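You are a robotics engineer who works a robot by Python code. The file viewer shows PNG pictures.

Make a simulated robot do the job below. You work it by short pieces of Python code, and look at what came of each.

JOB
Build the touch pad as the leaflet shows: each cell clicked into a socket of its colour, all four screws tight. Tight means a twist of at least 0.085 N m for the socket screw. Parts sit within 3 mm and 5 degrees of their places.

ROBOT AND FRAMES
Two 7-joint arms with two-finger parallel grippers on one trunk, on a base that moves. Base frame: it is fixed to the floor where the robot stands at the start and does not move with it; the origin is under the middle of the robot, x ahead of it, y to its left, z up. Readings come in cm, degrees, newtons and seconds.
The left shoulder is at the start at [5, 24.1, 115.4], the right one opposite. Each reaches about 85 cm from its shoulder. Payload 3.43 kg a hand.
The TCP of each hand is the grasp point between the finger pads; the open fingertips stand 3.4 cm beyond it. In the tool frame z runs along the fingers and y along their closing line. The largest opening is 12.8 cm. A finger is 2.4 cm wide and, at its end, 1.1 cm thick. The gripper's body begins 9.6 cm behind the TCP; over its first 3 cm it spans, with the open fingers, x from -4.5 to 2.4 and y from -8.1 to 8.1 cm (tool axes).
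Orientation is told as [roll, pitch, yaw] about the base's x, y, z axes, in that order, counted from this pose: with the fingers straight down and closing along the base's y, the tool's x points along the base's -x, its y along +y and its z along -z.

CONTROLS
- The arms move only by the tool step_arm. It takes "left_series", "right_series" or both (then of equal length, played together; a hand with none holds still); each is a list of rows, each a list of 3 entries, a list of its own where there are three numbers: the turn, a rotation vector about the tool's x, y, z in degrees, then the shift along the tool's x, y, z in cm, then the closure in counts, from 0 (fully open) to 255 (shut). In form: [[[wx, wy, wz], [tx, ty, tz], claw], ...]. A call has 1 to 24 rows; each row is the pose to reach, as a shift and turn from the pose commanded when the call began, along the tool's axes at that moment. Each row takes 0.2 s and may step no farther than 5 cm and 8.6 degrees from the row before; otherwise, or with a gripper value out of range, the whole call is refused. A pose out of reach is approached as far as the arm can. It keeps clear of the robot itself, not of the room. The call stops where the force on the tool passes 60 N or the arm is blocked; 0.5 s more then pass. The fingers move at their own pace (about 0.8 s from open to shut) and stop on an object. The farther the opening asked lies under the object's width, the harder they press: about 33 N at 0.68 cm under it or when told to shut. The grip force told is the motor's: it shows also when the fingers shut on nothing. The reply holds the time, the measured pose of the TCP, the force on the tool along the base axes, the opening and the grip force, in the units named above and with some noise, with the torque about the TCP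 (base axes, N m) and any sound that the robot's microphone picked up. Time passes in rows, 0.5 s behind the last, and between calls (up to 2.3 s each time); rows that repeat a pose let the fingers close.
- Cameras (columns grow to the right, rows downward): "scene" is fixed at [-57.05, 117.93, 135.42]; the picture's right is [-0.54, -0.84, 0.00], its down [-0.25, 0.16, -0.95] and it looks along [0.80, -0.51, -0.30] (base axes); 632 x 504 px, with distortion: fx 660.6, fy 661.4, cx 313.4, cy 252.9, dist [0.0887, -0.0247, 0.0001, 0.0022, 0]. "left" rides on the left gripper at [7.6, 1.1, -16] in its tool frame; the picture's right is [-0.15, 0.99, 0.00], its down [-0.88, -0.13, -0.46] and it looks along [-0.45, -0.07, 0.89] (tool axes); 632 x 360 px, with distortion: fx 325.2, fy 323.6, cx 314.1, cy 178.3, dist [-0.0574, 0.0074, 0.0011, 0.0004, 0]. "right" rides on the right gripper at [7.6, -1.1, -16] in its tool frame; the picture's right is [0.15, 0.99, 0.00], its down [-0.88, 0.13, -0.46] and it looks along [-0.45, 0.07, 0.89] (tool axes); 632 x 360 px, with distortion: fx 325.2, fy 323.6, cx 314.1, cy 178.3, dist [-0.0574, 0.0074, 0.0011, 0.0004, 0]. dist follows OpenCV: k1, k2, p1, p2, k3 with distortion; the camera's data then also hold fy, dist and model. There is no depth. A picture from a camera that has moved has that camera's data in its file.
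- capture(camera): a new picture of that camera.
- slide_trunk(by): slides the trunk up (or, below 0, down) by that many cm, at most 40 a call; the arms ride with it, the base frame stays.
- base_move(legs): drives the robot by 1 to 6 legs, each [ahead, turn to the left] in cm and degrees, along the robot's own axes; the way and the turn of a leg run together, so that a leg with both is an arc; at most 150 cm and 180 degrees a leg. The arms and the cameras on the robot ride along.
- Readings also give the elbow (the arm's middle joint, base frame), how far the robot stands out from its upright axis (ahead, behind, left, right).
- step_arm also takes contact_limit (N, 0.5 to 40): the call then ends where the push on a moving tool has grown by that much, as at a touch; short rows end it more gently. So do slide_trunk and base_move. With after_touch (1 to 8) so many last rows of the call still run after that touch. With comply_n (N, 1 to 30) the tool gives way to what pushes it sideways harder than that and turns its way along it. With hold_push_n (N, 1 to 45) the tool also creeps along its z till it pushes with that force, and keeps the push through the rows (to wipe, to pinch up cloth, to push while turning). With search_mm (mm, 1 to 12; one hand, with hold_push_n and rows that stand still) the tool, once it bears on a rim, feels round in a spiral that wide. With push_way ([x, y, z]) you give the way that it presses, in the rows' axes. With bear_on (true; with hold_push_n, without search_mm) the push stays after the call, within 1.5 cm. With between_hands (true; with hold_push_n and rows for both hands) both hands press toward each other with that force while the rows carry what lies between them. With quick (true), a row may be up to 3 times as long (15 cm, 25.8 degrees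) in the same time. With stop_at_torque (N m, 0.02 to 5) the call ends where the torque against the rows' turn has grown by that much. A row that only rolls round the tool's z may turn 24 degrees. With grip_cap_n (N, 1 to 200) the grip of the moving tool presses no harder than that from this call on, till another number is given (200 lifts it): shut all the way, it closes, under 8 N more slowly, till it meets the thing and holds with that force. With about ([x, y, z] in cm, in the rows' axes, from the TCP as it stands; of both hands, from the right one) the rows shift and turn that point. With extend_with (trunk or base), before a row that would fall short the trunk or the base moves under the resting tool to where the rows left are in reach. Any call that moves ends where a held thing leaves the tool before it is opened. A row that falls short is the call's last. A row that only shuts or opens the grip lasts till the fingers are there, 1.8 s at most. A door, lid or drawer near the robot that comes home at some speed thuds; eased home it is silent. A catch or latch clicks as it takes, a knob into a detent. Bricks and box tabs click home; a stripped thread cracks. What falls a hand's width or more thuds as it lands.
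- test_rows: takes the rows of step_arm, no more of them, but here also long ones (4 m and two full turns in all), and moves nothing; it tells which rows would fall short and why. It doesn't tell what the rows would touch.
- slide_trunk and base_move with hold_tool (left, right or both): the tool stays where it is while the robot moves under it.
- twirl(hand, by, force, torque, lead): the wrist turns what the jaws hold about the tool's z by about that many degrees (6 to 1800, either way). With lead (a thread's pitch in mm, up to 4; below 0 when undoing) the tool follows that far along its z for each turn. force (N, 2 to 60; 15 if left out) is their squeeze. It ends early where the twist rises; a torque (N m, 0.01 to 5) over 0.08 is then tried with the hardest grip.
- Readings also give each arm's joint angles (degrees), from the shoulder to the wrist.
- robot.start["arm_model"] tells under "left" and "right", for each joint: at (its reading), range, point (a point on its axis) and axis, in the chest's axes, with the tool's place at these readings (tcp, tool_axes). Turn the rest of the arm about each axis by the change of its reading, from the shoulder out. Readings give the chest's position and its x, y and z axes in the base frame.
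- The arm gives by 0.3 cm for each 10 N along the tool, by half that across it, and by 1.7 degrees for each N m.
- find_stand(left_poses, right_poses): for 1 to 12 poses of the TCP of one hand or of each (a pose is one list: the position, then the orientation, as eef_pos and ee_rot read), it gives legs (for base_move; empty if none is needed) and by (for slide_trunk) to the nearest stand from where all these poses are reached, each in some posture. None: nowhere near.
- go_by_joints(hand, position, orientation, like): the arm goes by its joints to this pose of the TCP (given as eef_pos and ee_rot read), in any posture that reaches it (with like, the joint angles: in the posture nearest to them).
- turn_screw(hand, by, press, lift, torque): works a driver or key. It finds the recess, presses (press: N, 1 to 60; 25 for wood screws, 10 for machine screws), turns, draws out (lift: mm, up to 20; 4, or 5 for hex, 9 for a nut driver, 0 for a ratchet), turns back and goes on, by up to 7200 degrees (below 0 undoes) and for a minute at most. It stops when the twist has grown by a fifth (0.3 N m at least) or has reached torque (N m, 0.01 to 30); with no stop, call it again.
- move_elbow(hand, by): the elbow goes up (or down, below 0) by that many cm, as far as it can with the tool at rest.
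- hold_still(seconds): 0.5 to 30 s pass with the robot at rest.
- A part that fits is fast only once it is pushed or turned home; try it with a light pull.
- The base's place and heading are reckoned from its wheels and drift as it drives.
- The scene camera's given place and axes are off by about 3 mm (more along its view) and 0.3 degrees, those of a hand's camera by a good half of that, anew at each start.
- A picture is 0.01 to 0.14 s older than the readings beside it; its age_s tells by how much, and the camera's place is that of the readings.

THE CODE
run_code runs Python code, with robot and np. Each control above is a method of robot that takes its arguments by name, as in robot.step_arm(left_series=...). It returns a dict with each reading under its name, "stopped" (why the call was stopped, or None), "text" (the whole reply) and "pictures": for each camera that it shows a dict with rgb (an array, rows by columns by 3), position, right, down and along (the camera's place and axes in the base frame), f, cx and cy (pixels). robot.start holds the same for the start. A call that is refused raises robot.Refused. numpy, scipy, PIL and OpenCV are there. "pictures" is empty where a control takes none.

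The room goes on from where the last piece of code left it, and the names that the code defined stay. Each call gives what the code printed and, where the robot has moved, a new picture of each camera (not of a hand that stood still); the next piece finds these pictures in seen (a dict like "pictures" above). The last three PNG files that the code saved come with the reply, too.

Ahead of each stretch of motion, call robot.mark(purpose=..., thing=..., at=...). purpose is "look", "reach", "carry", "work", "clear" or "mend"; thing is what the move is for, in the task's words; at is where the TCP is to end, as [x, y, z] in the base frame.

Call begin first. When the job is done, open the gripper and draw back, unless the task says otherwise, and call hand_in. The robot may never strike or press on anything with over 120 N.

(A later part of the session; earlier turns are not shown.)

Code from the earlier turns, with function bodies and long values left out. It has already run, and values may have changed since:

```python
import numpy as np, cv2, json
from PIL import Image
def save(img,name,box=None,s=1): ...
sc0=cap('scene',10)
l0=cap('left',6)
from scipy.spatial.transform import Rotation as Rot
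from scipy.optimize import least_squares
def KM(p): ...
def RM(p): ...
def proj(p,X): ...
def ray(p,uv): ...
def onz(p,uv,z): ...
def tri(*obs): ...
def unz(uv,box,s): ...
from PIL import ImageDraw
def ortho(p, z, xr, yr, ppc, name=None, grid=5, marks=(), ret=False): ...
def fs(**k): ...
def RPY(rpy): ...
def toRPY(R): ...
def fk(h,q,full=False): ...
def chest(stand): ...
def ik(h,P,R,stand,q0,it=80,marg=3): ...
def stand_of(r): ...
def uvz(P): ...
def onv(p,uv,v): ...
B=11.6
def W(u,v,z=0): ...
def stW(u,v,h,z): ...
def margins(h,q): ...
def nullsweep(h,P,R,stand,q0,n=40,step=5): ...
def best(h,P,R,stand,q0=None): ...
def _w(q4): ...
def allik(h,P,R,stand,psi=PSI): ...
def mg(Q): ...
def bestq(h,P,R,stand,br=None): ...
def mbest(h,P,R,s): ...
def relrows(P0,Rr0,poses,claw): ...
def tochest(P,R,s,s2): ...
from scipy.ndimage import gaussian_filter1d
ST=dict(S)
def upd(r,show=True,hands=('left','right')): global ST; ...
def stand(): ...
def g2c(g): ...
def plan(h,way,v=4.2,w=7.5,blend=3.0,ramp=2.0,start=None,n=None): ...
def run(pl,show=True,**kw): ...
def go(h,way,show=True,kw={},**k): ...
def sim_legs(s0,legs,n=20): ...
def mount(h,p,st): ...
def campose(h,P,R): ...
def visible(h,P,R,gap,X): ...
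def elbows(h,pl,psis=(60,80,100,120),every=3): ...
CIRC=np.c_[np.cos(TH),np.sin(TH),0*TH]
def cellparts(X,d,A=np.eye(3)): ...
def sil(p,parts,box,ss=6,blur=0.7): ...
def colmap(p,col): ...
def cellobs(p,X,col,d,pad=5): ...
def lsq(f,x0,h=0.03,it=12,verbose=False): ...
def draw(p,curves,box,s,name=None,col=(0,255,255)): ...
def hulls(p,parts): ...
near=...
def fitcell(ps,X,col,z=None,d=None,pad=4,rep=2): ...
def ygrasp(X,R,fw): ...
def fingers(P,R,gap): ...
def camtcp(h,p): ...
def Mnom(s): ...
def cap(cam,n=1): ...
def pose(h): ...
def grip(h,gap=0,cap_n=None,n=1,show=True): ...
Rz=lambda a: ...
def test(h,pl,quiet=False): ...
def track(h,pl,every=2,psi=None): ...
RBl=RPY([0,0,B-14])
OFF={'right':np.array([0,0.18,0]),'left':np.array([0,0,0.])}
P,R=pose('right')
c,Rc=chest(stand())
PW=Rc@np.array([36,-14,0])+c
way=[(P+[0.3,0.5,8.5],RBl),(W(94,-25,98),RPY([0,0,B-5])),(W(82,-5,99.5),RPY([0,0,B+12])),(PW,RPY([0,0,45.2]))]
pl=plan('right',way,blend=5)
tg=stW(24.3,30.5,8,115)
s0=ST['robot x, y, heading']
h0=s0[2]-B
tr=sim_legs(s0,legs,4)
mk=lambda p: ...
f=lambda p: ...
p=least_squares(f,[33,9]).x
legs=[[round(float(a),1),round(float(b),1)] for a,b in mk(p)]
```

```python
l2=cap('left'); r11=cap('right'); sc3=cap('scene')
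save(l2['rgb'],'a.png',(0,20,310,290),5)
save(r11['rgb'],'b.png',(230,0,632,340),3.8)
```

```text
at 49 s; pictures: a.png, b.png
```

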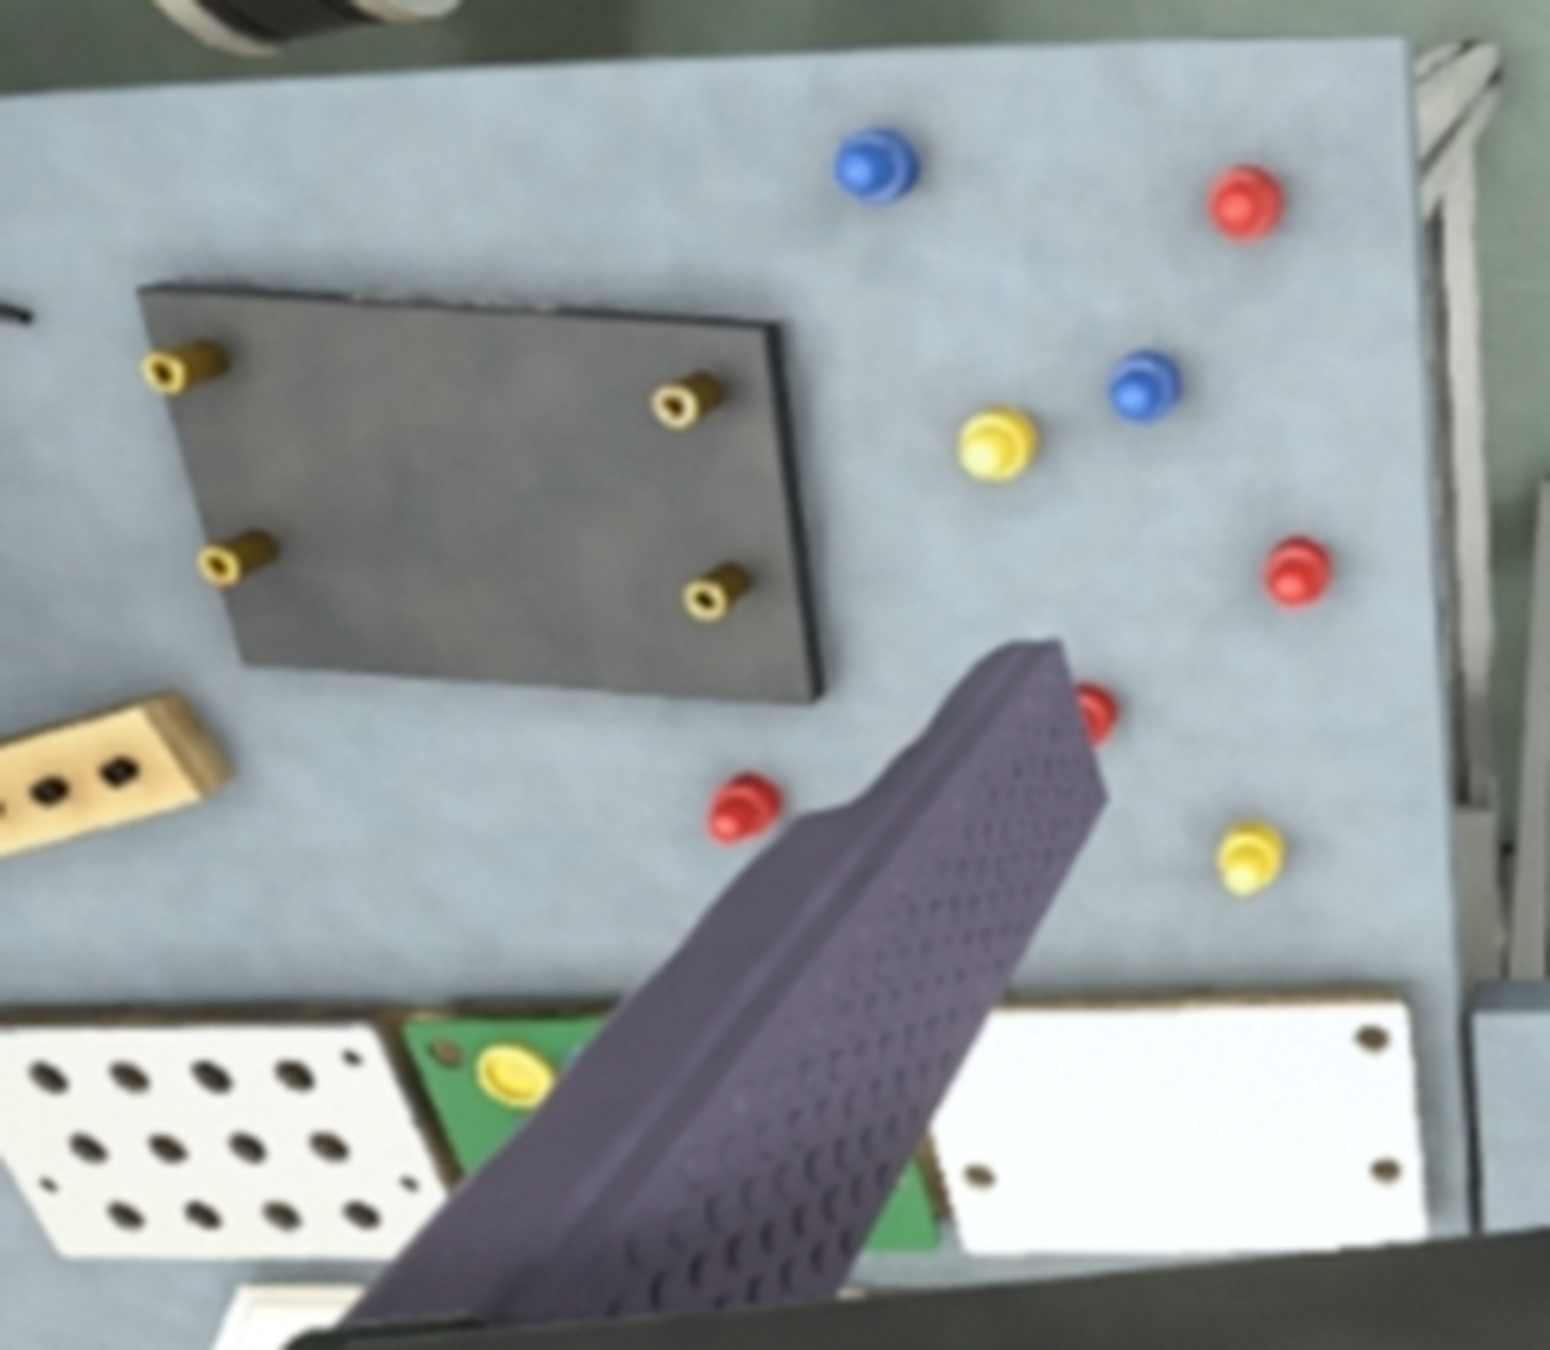

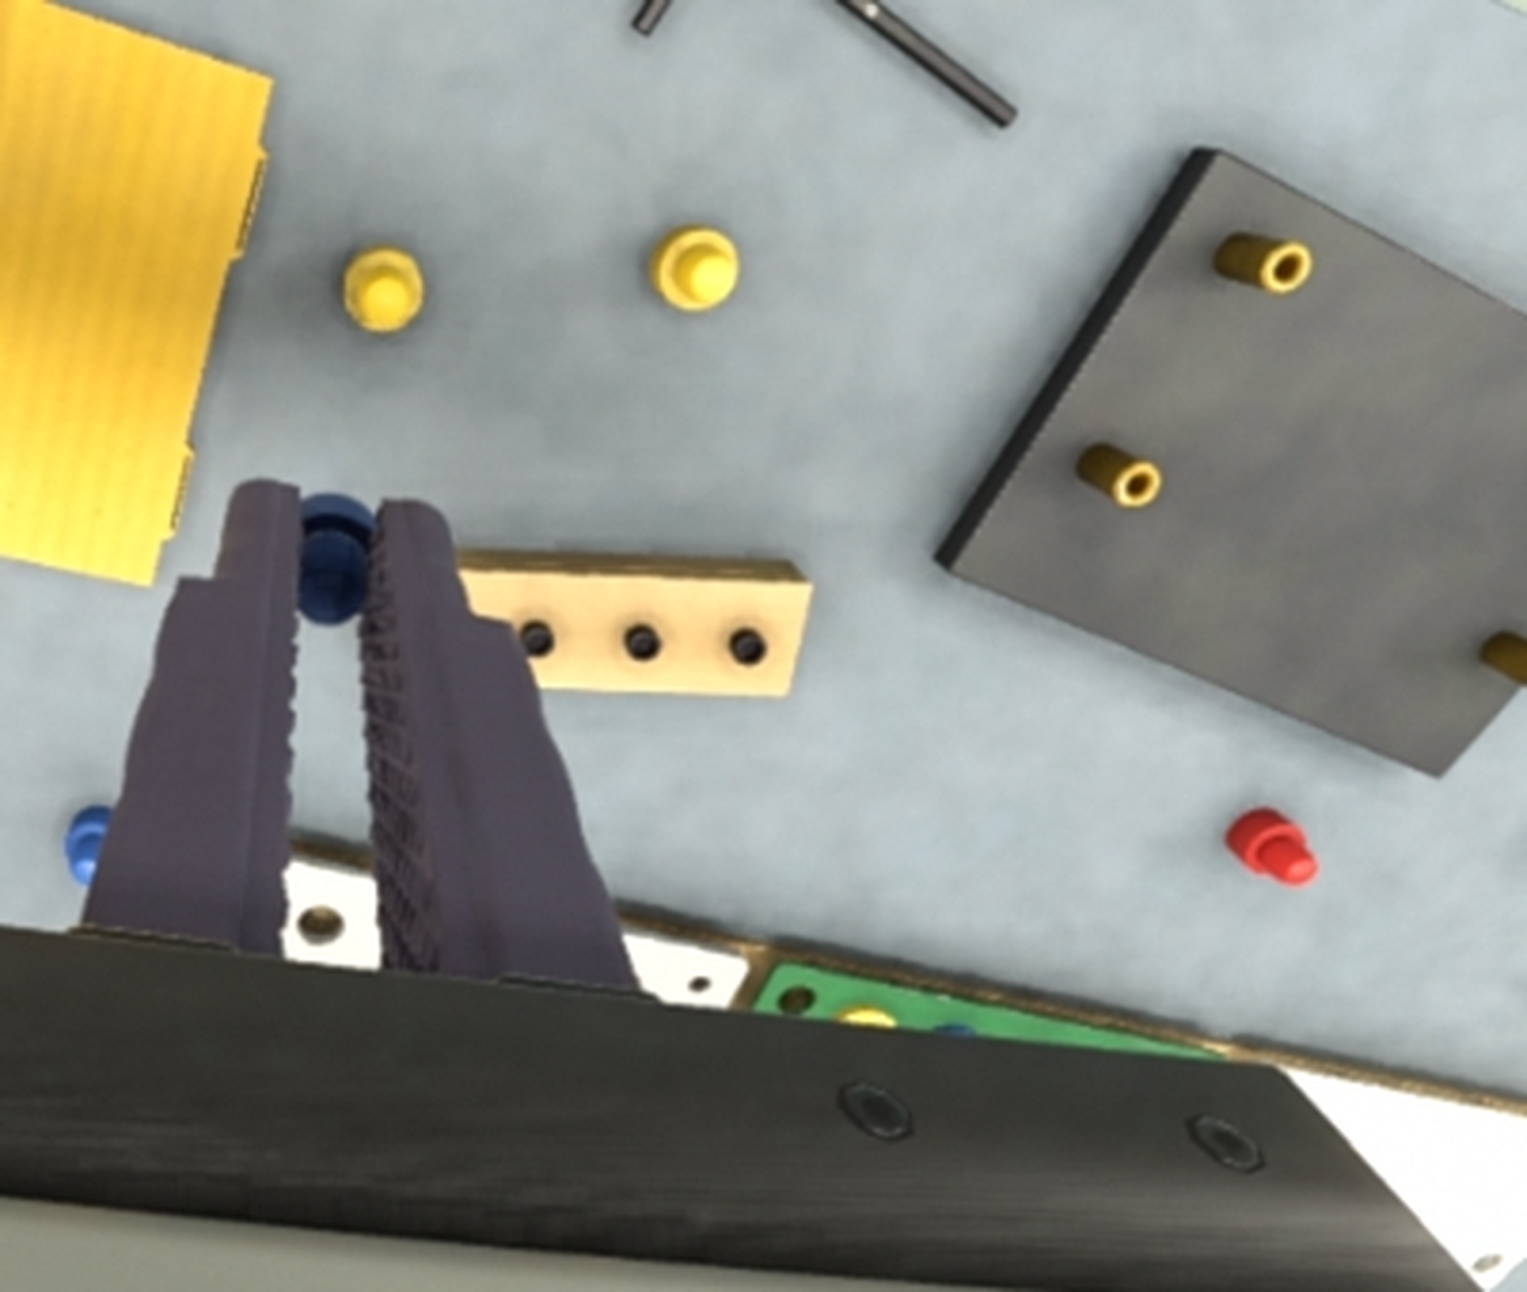

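```python
def adj(p,d):
    q=dict(p); q['position']=p['position']+d[:3]; A=RM(p)@Rot.from_rotvec(d[3:],degrees=True).as_matrix().T; q['right'],q['down'],q['along']=A; return q
OB={}
def add(name,box,s,d): OB.setdefault(name,{}).update({k:unz(v,box,s) for k,v in d.items()})
add('l2',(0,20),5,dict(pFR=(162,372),pBR=(217,565),pFL=(674,406),pBL=(704,599),bFR=(138,291),bFL=(764,329),bBL=(810,703),bBR=(245,664),s1=(113,774),s2=(44,793),whFL=(1372,1038),whBL=(1385,1170),whBR=(979,1176),wcFL=(1407,1002),wcBR=(967,1252),chFL=(351,1057),chBL=(409,1184),chBR=(48,1185),ccFL=(368,1025),ccBR=(63,1257),ghFR=(445,1052),gcFR=(402,1021),gcBL=(938,1250),c00=(294,1075),c03=(48,1078),c20=(361,1215),c23=(125,1215),c10=(328,1146)))
add('r11',(230,0),3.8,dict(pFR=(1287,267),pBR=(1136,484),bFR=(1220,151),bBR=(952,570),bBL=(1440,778),s1=(749,650),s2=(642,644),chFL=(699,984),ccFL=(749,958),c03=(320,923),ghFR=(795,998),gcFR=(779,963),whFL=(1488,1262)))
add('sc',(60,240),4,dict(pFL=(789,364),pBL=(719,322),pFR=(1052,285),pBR=(979,245),bFL=(780,433),bFR=(1108,327),bBL=(637,346),bBR=(958,254),whFL=(162,355),whBL=(102,318),whFR=(447,266),whBR=(383,235),wcFL=(147,373),wcBL=(43,305),wcFR=(482,266),wcBR=(375,211),ghFL=(507,249),ghBL=(441,218),ghFR=(742,176),chFL=(792,158),chFR=(986,98),chBL=(725,133),s1=(986,187),s2=(1016,171),c00=(817,144),c03=(946,103),c20=(743,116),c23=(871,78)))
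add('l0',(200,0),3.5,dict(pFL=(851,402),pFR=(490,482),pBR=(517,604),bFL=(875,336),bFR=(437,435),bBR=(492,671),s1=(415,770),s2=(364,796),ghFL=(905,820),whFL=(1277,710)))
CAMS={'l2':(l2,[.17,.17,.17,.2,.2,.2]),'r11':(r11,[.17,.17,.17,.2,.2,.2]),'sc':(sc0,[2,2,.3,.4,.4,1.5]),'l0':(l0,[2,2,.2,.2,.2,1.5])}
grp=lambda k:k[0]
names=sorted({k for o in OB.values() for k in o}); Z0={'p':85.6,'b':83.4,'s':85,'w':84,'c':84.2,'g':84.1}; gs=list(Z0)
X0=[]
for k in names:
    c=[c for c in OB if k in OB[c]][0]; X0.append(onz(CAMS[c][0],OB[c][k],Z0[grp(k)])[:2])
def unpack(x):
    cams={c:adj(CAMS[c][0],x[6*i:6*i+6]) for i,c in enumerate(CAMS)}; n=6*len(CAMS); z=dict(zip(gs,x[n:n+len(gs)])); xy=x[n+len(gs):].reshape(-1,2)
    return cams,{k:np.r_[xy[i],z[grp(k)]] for i,k in enumerate(names)},z
def res(x):
    cams,pt,z=unpack(x); out=[]
    for i,c in enumerate(CAMS):
        out.append(x[6*i:6*i+6]/CAMS[c][1]); ks=list(OB[c]); out.append(((proj(cams[c],np.array([pt[k] for k in ks]))-np.array([OB[c][k] for k in ks]))/0.35).ravel())
    return np.concatenate(out)
sol=least_squares(res,np.r_[np.zeros(24),list(Z0.values()),np.ravel(X0)],loss='soft_l1')
cams,PT,z=unpack(sol.x); print(np.sqrt(np.mean(sol.fun**2)),sol.x[:24].reshape(4,6),z)
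for k in names: print(k,PT[k],uvz(PT[k])[:2])
D=lambda a,b:round(float(np.linalg.norm(PT[a]-PT[b])),2)
print('posts',D('pFL','pFR'),D('pBL','pBR'),D('pFL','pBL'),D('pFR','pBR'),'white',D('whFL','whFR'),D('whBL','whBR'),D('whFL','whBL'),D('whFR','whBR'),D('wcFL','wcFR'),D('wcFL','wcBL'),D('wcFR','wcBR'),'base',D('bFL','bFR'),D('bFL','bBL'))
scA=adj(sc3,sol.x[12:18])
for k,(col,x,y) in near.items():
    if k in('rC','yC'): continue
    print(k,fitcell([cams['l2'],cams['sc']],[x+.3,y+.3,82.3],col))
```

```text
6.982227238182799 [[ 0.03 -0.02  0.17  0.08  0.09 -0.15]
 [-0.02  0.02 -0.08  0.02  0.1   0.19]
 [-1.05  0.22  0.   -0.03  0.28  0.03]
 [-1.1   0.05 -0.07 -0.12 -0.    0.06]] {'p': np.float64(85.47288391391571), 'b': np.float64(83.37633605746973), 's': np.float64(84.69080247697369), 'w': np.float64(83.9654736638501), 'c': np.float64(84.28670743397512), 'g': np.float64(84.05277793244746)}
bBL [50.11 70.56 83.38] [63.28 59.04]
bBR [52.05 51.42 83.38] [61.32 39.9 ]
bFL [38.12 69.27 83.38] [51.27 60.19]
bFR [39.93 50.2  83.38] [49.21 41.15]
c00 [68.68 50.75 84.29] [77.48 35.9 ]
c03 [70.79 40.84 84.29] [77.55 25.78]
c10 [71.97 51.43 84.29] [80.84 35.91]
c20 [75.32 52.14 84.29] [84.26 35.93]
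c23 [77.39 42.25 84.29] [84.3  25.83]
ccBR [80.32 38.96 84.29] [86.51 22.02]
ccFL [65.72 53.99 84.29] [75.23 39.67]
chBL [73.26 54.36 84.29] [82.69 38.52]
chBR [76.39 39.37 84.29] [82.75 23.2 ]
chFL [67.35 53.12 84.29] [76.65 38.5 ]
chFR [70.43 38.24 84.29] [76.68 23.3 ]
gcBL [72.83 74.82 84.05] [86.39 58.65]
gcFR [65.54 55.16 84.05] [75.29 40.85]
ghBL [69.48 73.02 84.05] [82.74 57.56]
ghFL [63.68 71.65 84.05] [76.79 57.38]
ghFR [66.57 56.61 84.05] [76.59 42.07]
pBL [46.16 68.13 85.47] [58.91 57.46]
pBR [47.62 52.82 85.47] [57.27 42.17]
pFL [40.22 67.56 85.47] [52.99 58.09]
pFR [41.64 52.27 85.47] [51.3  42.83]
s1 [56.44 46.98 84.69] [64.73 34.67]
s2 [57.68 44.23 84.69] [65.4  31.73]
wcBL [68.91 93.41 83.97] [86.29 77.65]
wcBR [72.77 75.84 83.97] [86.54 59.65]
wcFL [58.05 91.33 83.97] [75.23 77.79]
wcFR [62.18 73.62 83.97] [75.71 59.61]
whBL [65.71 91.46 83.97] [82.76 76.38]
whBR [68.86 76.38 83.97] [82.81 60.98]
whFL [59.89 90.27 83.97] [76.81 76.38]
whFR [63.13 75.11 83.97] [76.94 60.89]
posts 15.36 15.38 5.96 6.01 white 15.5 15.4 5.95 5.87 18.19 11.06 10.82 base 19.15 12.07
rA (array([32.28, 82.99, 82.12]), 0.048)
rB (array([43.24, 85.67, 82.06]), 0.047)
rD (array([54.95, 67.79, 82.1 ]), 0.056)
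bA (array([32.99, 72.43, 82.16]), 0.06)
bB (array([38.14, 80.49, 82.12]), 0.059)
yA (array([40.59, 76.2 , 82.12]), 0.086)
yB (array([53.65, 85.19, 82.17]), 0.166)
at 49 s; pictures: none, as the robot has not moved
```

```python
for c in CAMS:
    for k in OB[c]:
        e=proj(cams[c],PT[k])-OB[c][k]
        if np.abs(e).max()>1: print(c,k,e)
WC=W(80.85,68.7,0); RWp=RPY([0,0,B-90])
PH=W(79.5,70.7,95.5)
pl=plan('left',[(W(66,76,106),RPY([0,0,B-40])),(PH,RWp)],blend=8)
print(len(pl[0])); test('left',pl)
for psi in (70,80,90,100):
    Q,E=allik('left',PH,RWp,stand(),np.radians([psi])); print(psi,np.round(Q[0,0]),np.round(Q[2,0]),np.round(uvz(E[0])))
q0=np.array(ST['left_joint angles']); q1=allik('left',PH,RWp,stand(),np.radians([85]))[0][0,0]
c,Rc=chest(stand())
for t in np.linspace(0,1,9):
    P,R,pts,ax=fk('left',q0+(q1-q0)*t,True); print(np.round(uvz(Rc@P+c)),np.round(toRPY(Rc@R)),np.round(uvz(Rc@pts[3]+c)))
```

```text
r11 whFL [ 22.12 -24.23]
sc wcBR [-1.69 -0.03]
15
test left left hand would fall short: row 14, 15 (row 14: joint 1, 2 at its end (1 is at the shoulder); short by 1.1 cm and 3.0 degrees; another posture of the arm reaches the last pose; with extend_with the robot looks for a place from which the rows are in reach)
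70 [ 106.   33. -115.   54.  110.  -85.  -81.] [-74. 147.  65.  54. 110. -85. -81.] [ 50.  74. 121.]
80 [ 100.   35. -103.   54.  101.  -90.  -79.] [-80. 145.  77.  54. 101. -90. -79.] [ 50.  74. 119.]
90 [ 95.  35. -91.  54.  92. -94. -79.] [-85. 145.  89.  54.  92. -94. -79.] [ 50.  74. 117.]
100 [ 90.  35. -79.  54.  83. -99. -79.] [-90. 145. 101.  54.  83. -99. -79.] [ 50.  74. 115.]
[ 51.  84. 115.] [-0. -0. 19.] [ 22.  81. 131.]
[ 50.  88. 110.] [-9. -4. 17.] [ 20.  84. 126.]
[ 51.  90. 104.] [-17.  -8.  11.] [ 21.  85. 120.]
[54. 88. 98.] [-22. -12.   3.] [ 24.  86. 115.]
[59. 85. 93.] [-24. -16.  -9.] [ 29.  86. 111.]
[64. 80. 90.] [-21. -19. -25.] [ 35.  84. 110.]
[70. 76. 90.] [-14. -18. -43.] [ 40.  82. 111.]
[75. 73. 91.] [ -6. -12. -62.] [ 46.  79. 113.]
[79. 71. 96.] [  0.   0. -78.] [ 50.  74. 118.]
at 49 s; pictures: scene
```

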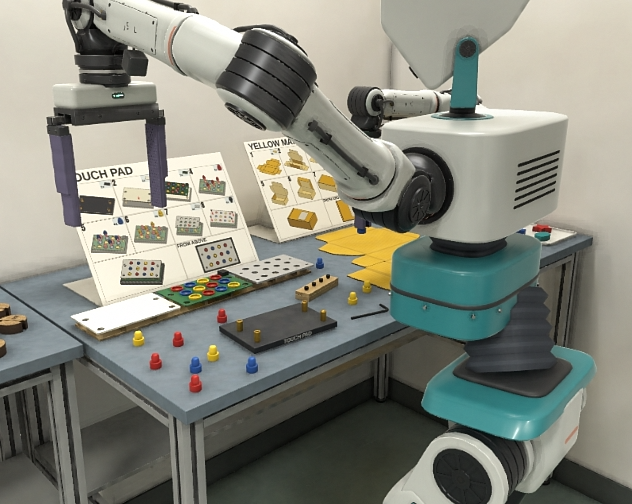

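```python
def jpath(h,q0,q1,n=9):
    c,Rc=chest(stand())
    for t in np.linspace(0,1,n):
        P,R,pts,ax=fk(h,q0+(q1-q0)*t,True); P=Rc@P+c; R=Rc@R
        low=min((P+R@np.array([x,y,3.4]))[2] for x in(-1.2,1.2) for y in(-7.5,7.5))
        print(np.round(uvz(P)),np.round(toRPY(R)),'low',round(low,1),np.round(uvz(Rc@pts[3]+c)))
for PJ,yaw,psi in [(W(74,72,105),B-75,90),(W(77,71,103),B-85,90)]:
    RJ=RPY([0,0,yaw]); q1=allik('left',PJ,RJ,stand(),np.radians([psi]))[0][0,0]; print(q1); jpath('left',q0,q1)
```

```text
[ 108.15   44.52  -94.49   66.85   98.72 -102.66  -59.41]
[ 51.  84. 115.] [-0. -0. 19.] low 112.1 [ 22.  81. 131.]
[ 49.  88. 111.] [-8. -3. 17.] low 107.0 [ 20.  83. 126.]
[ 50.  89. 107.] [-16.  -7.  13.] low 101.1 [ 20.  85. 121.]
[ 53.  87. 102.] [-21. -10.   5.] low 96.0 [ 23.  86. 116.]
[57. 84. 99.] [-23. -14.  -6.] low 92.6 [ 27.  86. 113.]
[62. 81. 97.] [-21. -16. -20.] low 91.5 [ 32.  85. 112.]
[66. 77. 98.] [-15. -15. -35.] low 92.7 [ 37.  84. 114.]
[ 71.  74. 101.] [ -7. -10. -51.] low 96.1 [ 42.  81. 117.]
[ 74.  72. 105.] [  0.   0. -63.] low 101.6 [ 45.  78. 122.]
[ 104.2    38.79  -92.83   58.88   96.38 -100.92  -71.77]
[ 51.  84. 115.] [-0. -0. 19.] low 112.1 [ 22.  81. 131.]
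[ 49.  88. 111.] [-9. -4. 17.] low 106.6 [ 20.  83. 126.]
[ 50.  89. 106.] [-16.  -8.  11.] low 100.3 [ 21.  85. 120.]
[ 54.  88. 101.] [-21. -12.   3.] low 94.7 [ 23.  86. 115.]
[58. 85. 97.] [-23. -16.  -9.] low 90.8 [ 28.  86. 112.]
[63. 81. 95.] [-20. -18. -25.] low 89.4 [ 34.  85. 111.]
[69. 77. 96.] [-14. -18. -42.] low 90.5 [ 39.  83. 112.]
[73. 73. 98.] [ -6. -12. -59.] low 93.9 [ 44.  80. 116.]
[ 77.  71. 103.] [  0.   0. -73.] low 99.6 [ 48.  76. 121.]
at 49 s; pictures: none, as the robot has not moved
```

```python
PJ,yaw=W(74,72,105),B-75; q1=allik('left',PJ,RPY([0,0,yaw]),stand(),np.radians([90]))[0][0,0]
robot.mark(purpose='reach',thing='white plate',at=(WC+[0,0,86.8]).tolist())
try:
    r=upd(robot.go_by_joints(hand='left',position=PJ.tolist(),orientation=[0,0,yaw],like=q1.tolist()))
    l3=cap('left')
except robot.Refused as e: print('refused',e)
```

```text
t 53.2 stopped: None ['stops so far: 1'] base [17.19, 34.57, 18.7] chest [17.15, 34.57, 114.55]
  left [58.12, 85.44, 105.01] [0.1, 0.2, -63.3] F [-0.3, 0.1, 0.2] T [-0.03, -0.02, 0.0] gap 12.79 0.1 q [106, 44, -91, 67, 96, -104, -59] elb [ 46.  78. 121.]
  right [55.61, 33.07, 99.7] [-0.3, -0.1, 18.6] F [0.3, 0.5, -0.2] T [0.04, -0.02, 0.02] gap 1.21 33.1 q [103, 41, -86, 121, -76, 96, -99] elb [ 58.  -8. 120.]
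at 53 s; pictures: scene, left
```

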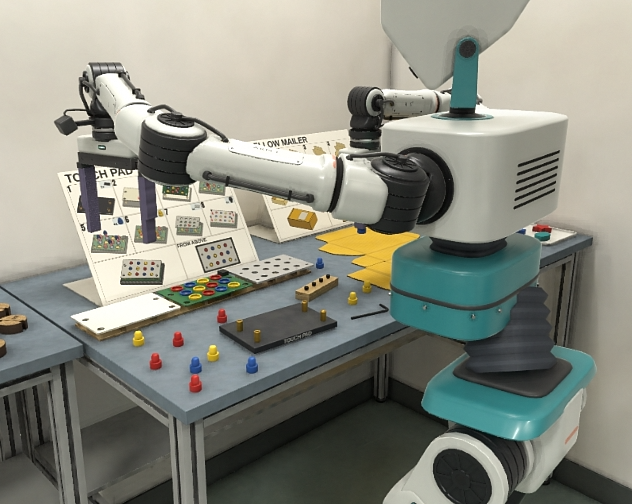

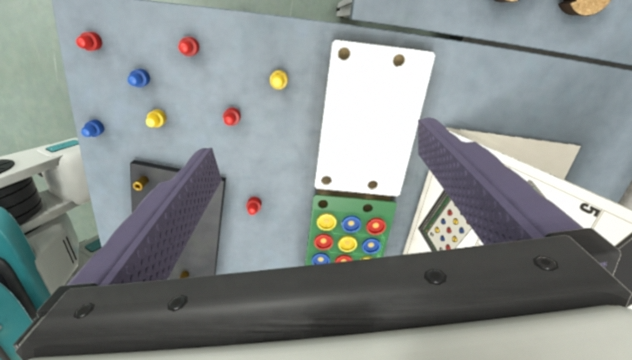

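```python
from scipy.ndimage import map_coordinates
def orthoB(p,z,ur,vr,ppc,name=None,grid=1,marks=(),yaw=B,org=np.zeros(3),gain=1):
    a=np.radians(yaw); Ua=np.array([np.cos(a),np.sin(a),0]); Va=np.array([-Ua[1],Ua[0],0])
    us=ur[1]-np.arange(int((ur[1]-ur[0])*ppc))/ppc; vs=vr[1]-np.arange(int((vr[1]-vr[0])*ppc))/ppc
    X=us[:,None,None]*Ua+vs[None,:,None]*Va+np.array([org[0],org[1],z])
    uv=proj(p,X).astype(np.float32); im=cv2.remap(p['rgb'],uv[...,0],uv[...,1],cv2.INTER_CUBIC)
    if gain!=1: im=(255*(im/255.)**(1/gain)).astype(np.uint8)
    I=Image.fromarray(im); d=ImageDraw.Draw(I,'RGBA')
    if grid:
        for x in np.arange(np.ceil(ur[0]/grid)*grid,ur[1],grid):
            r=(ur[1]-x)*ppc; d.line([(0,r),(I.width,r)],fill=(255,0,255,45)); d.text((2,r),f'{x:g}',fill=(255,0,255,255))
        for y in np.arange(np.ceil(vr[0]/grid)*grid,vr[1],grid):
            c=(vr[1]-y)*ppc; d.line([(c,0),(c,I.height)],fill=(255,0,255,45)); d.text((c+2,2),f'{y:g}',fill=(255,0,255,255))
    for m in marks:
        Xm=np.array([m[0]-org[0],m[1]-org[1],0]); r=(ur[1]-Xm@Ua)*ppc; c=(vr[1]-Xm@Va)*ppc
        d.line([(c-4,r),(c+4,r)],fill=(0,255,255,255)); d.line([(c,r-4),(c,r+4)],fill=(0,255,255,255))
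        if len(m)>3:
            q=m[3]*ppc; d.ellipse([c-q,r-q,c+q,r+q],outline=(0,255,255,255))
    if name: I.save(name)
    return I
def samp(p,img,X):
    uv=proj(p,X); return map_coordinates(img,[uv[...,1],uv[...,0]],order=3,mode='nearest')
def gray(p): return p['rgbf'].mean(-1)
def edges(p,img,X,N,w,sign):
    """for points X and outward normals N: offset of strongest edge (sign=+1: brighter outward)"""
    t=np.linspace(-w,w,61); S_=samp(p,img,X[:,None]+t[None,:,None]*N[:,None])
    g=gaussian_filter1d(S_,2,axis=1,order=1,mode='nearest')*sign; i=np.clip(g.argmax(1),1,59); k=np.arange(len(X))
    a,b,c=g[k,i-1],g[k,i],g[k,i+1]; off=t[i]+np.clip(0.5*(a-c)/(a-2*b+c-1e-9),-1,1)*(t[1]-t[0])
    return off,b
def circle(p,img,C,r,sign,w=0.25,sel=None,it=2,fixr=False):
    C=np.array(C,float)
    for i in range(it):
        N=CIRC if sel is None else CIRC[sel(CIRC)]
        off,st=edges(p,img,C+N*r,N,w,sign); pts=C+N*(r+off)[:,None]; wt=np.sqrt(np.clip(st/np.percentile(st,70),0,1))
        f=lambda q:wt*(np.linalg.norm(pts[:,:2]-q[:2],axis=1)-(r if fixr else q[2]))
        s=least_squares(f,[C[0],C[1],r],loss='cauchy',f_scale=0.03); C[:2]=s.x[:2]; r=r if fixr else s.x[2]
    return C,r,float(np.median(abs(s.fun)))
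HOL=np.array([[-4.1,7.7,0],[-4.1,-7.7,0],[1.9,7.7,0],[1.9,-7.7,0]])  # FL FR BL BR
def platefit(H,M=HOL):
    H=np.array(H); f=lambda q:((M@Rz(q[2]).T)[:,:2]+q[:2]-H[:,:2]).ravel()
    s=least_squares(f,[*H[:,:2].mean(0),B]); return s.x,np.round(s.fun,2)
def rect(p,img,q,z,ha,hb,sign=-1,w=0.6):
    Rq=Rz(q[2]); C=np.array([q[0],q[1],z]); out=[]
    for n,hh,hl in (((1,0,0),ha,hb),((-1,0,0),ha,hb),((0,1,0),hb,ha),((0,-1,0),hb,ha)):
        n=np.array(n,float); t=np.array([-n[1],n[0],0]); s=np.linspace(-hl+1,hl-1,21)
        off,st=edges(p,img,(n*hh+s[:,None]*t)@Rq.T+C,np.tile(Rq@n,(21,1)),w,sign)
        k=least_squares(lambda k:k[0]+k[1]*s-off,[np.median(off),0],loss='cauchy',f_scale=0.03).x; out.append((round(float(hh+k[0]),2),round(float(-np.degrees(k[1])),2)))
    return out
zw=83.95
Hs=[circle(l3,gray(l3),WC+Rz(B)@h+[0,0,zw],0.55,1,0.5,it=3) for h in HOL]
for h in Hs: print(uvz(h[0]),h[1:])
q,e=platefit([h[0] for h in Hs]); print(q,uvz(np.r_[q[:2],0]),e,rect(l3,gray(l3),q,zw,5.6,9))
orthoB(l3,zw,(72,95),(48,82),44,'a.png',2,[np.r_[h[0],h[1]] for h in Hs])
```

```text
[76.55 76.4  83.95] (np.float64(0.6278897620652483), 0.0059030354830822435)
[76.67 60.86 83.95] (np.float64(0.603003045309757), 0.00928105074255387)
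[82.59 76.45 83.95] (np.float64(0.6139185400322329), 0.007563248648503784)
[82.71 60.9  83.95] (np.float64(0.5860628604304323), 0.008822164633130144)
[65.28 83.49 12.03] [80.73 68.66  0.  ] [ 0.03 -0.06  0.    0.07 -0.   -0.08 -0.03  0.07] [(5.81, -0.01), (5.56, -0.05), (9.1, 0.1), (9.15, -0.14)]
at 53 s; pictures: a.png
```

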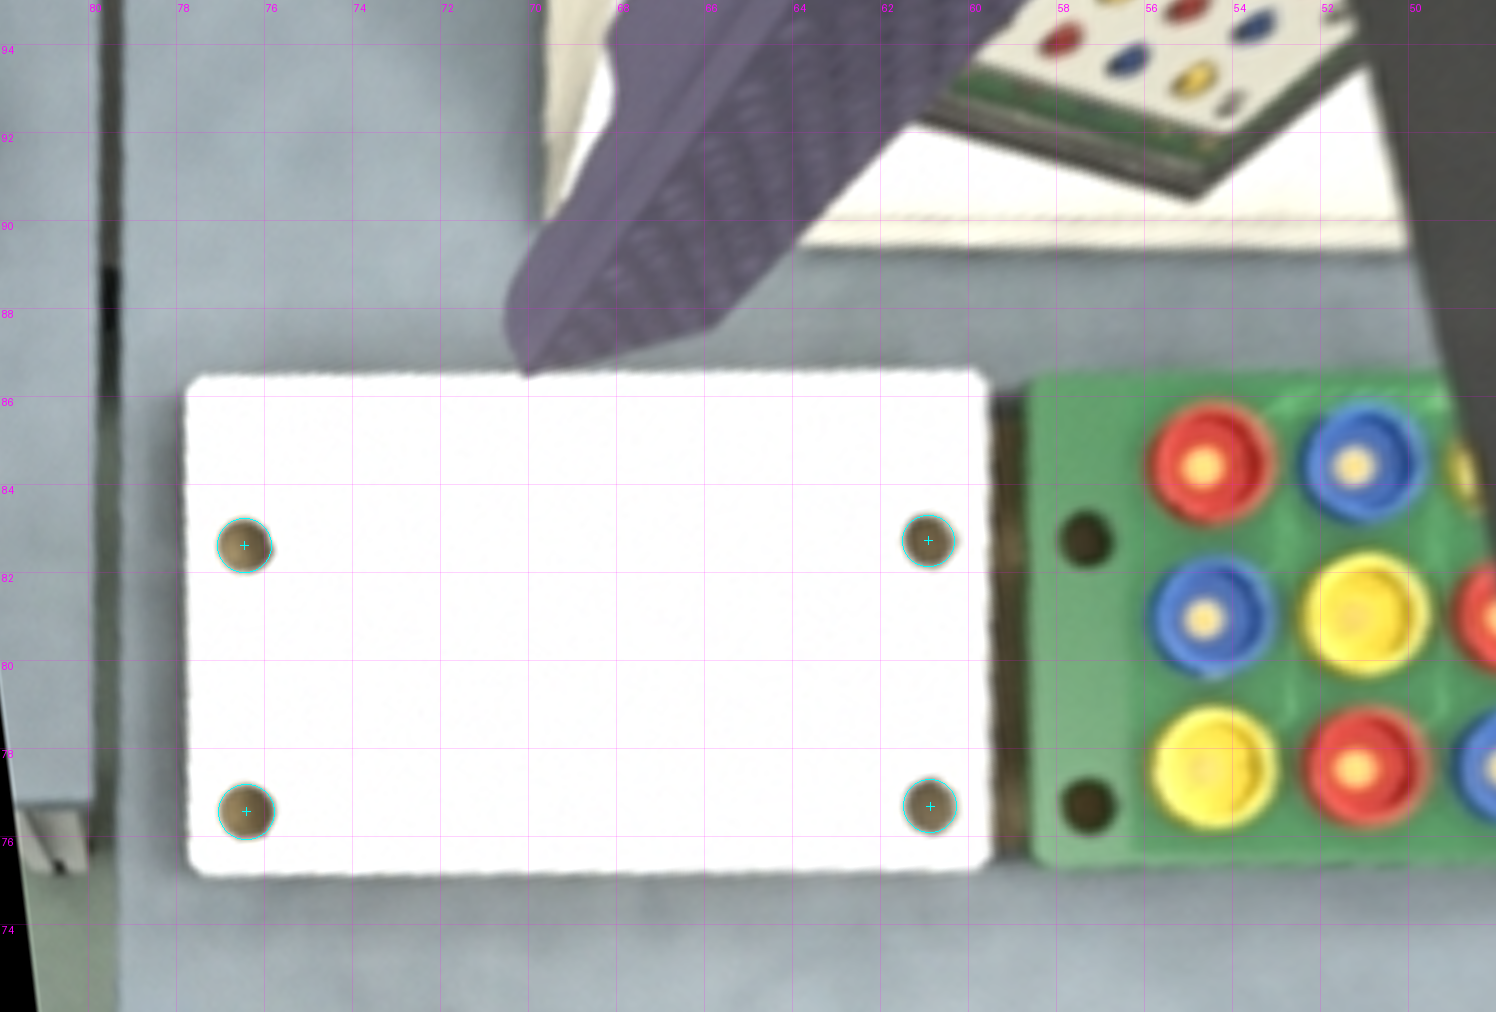

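```python
HOL=np.array([[-4.2,7.72,0],[-4.2,-7.72,0],[1.8,7.72,0],[1.8,-7.72,0]])
WC=W(80.85,68.66,0); RWp=RPY([0,0,12-90])
PH=W(80.7,69.6,91.5)
pl=plan('left',[(W(79.5,70.3,97),RWp),(PH,RWp)],blend=4); track('left',pl)
if test('left',pl):
    r=run({'left':pl}); l4=cap('left'); print(pose('left')[0],PH)
    for zz in (83.95,84.2):
        Hs=[circle(l4,gray(l4),WC+Rz(12)@h+[0,0,zz],0.6,1,0.4,it=3) for h in HOL]
        for h in Hs: print(uvz(h[0]),np.array(h[1:]))
    orthoB(l4,zw,(72,90),(48,82),44,'a.png',2)
```

```text
branch 0 psi 92.0
[ 76.  71. 102.] (array([ 102.,   42.,  -90.,   63.,   94., -101.,  -66.]), 14, array([ 47.,  77., 120.]))
[80. 70. 95.] (array([ 94.,  35., -88.,  53.,  90., -95., -78.]), 20, array([ 50.,  74., 116.]))
[81. 70. 92.] (array([ 90.,  33., -88.,  50.,  88., -91., -79.]), 24, array([ 51.,  73., 114.]))
test left every row is in reach
t 54.8 stopped: None ["left joints allow a turn about the tool's z of: [90.0, -250.0]", 'stops so far: 1'] base [17.19, 34.57, 18.8] chest [17.15, 34.59, 114.6]
  left [65.19, 84.27, 91.5] [0.0, -0.2, -78.2] F [0.2, 0.5, -0.5] T [-0.03, 0.02, -0.01] gap 12.79 0.1 q [92, 32, -93, 50, 93, -89, -79] elb [ 51.  73. 116.]
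[65.36 84.29 91.47] [65.06 84.41 91.5 ]
[76.66 76.28 83.95] [0.65 0.01]
[76.81 60.68 83.95] [0.63 0.01]
[82.72 76.35 83.95] [0.65 0.  ]
[82.88 60.74 83.95] [0.64 0.  ]
[76.72 76.29 84.2 ] [0.64 0.01]
[76.86 60.86 84.2 ] [0.63 0.01]
[82.71 76.35 84.2 ] [0.65 0.  ]
[82.87 60.91 84.2 ] [0.63 0.  ]
at 55 s; pictures: scene, left, a.png
```

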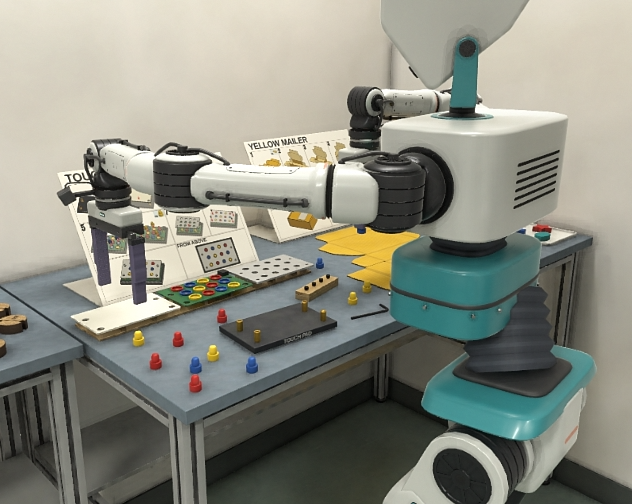

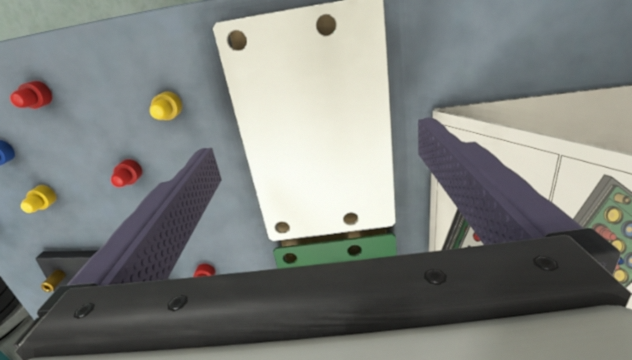

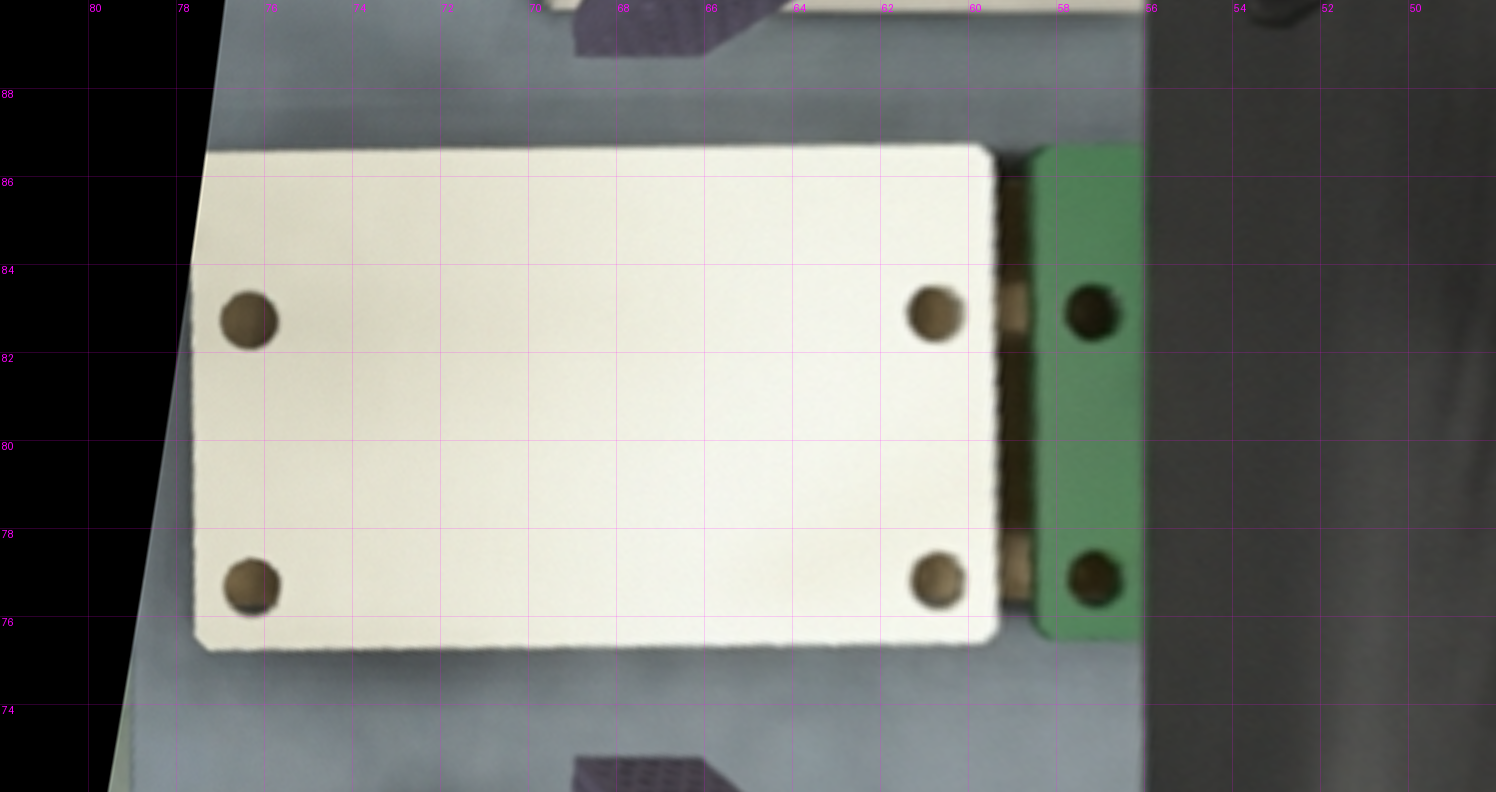

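```python
OFF['left']=np.array([-0.18,0.03,0]); OFF['right']=np.array([-0.05,0.24,0])
WC=W(80.99,68.6,0); RWp=RPY([0,0,12.15-90]); PG=WC+[0,0,86.85]-RWp@OFF['left']
r=go('left',[(PG+[0,0,2.3],RWp,12.6),(PG,RWp,12.4)],v=1.2,kw=dict(contact_limit=5),blend=1)
print(pose('left')[0],PG)
if not r['stopped']:
    r=grip('left',0,25)
l5=cap('left'); orthoB(l5,84.2,(72,90),(54,80),50,'a.png',2)
sc=cap('scene'); save(sc['rgb'],'b.png',(60,270,200,350),10)
```

```text
t 57.5 stopped: None ["left joints allow a turn about the tool's z of: [90.0, -250.0]", 'stops so far: 1'] base [17.19, 34.57, 18.7] chest [17.16, 34.57, 114.6]
  left [65.38, 83.58, 86.81] [0.0, -0.1, -77.9] F [-0.2, -0.5, 0.0] T [-0.01, -0.01, 0.01] gap 12.38 0.1 q [87, 31, -93, 50, 91, -85, -78] elb [ 51.  72. 113.]
[65.24 83.64 86.82] [65.47 83.65 86.85]
t 58.4 stopped: None ["left joints allow a turn about the tool's z of: [90.0, -250.0]", 'stops so far: 1'] base [17.19, 34.57, 18.7] chest [17.16, 34.57, 114.59]
  left [65.38, 83.59, 86.82] [0.0, -0.1, -77.9] F [0.6, -0.1, -0.5] T [0.03, -0.01, 0.01] gap 11.13 21.8 q [87, 31, -93, 50, 91, -85, -78] elb [ 51.  73. 113.]
at 58 s; pictures: scene, left, a.png, b.png
```

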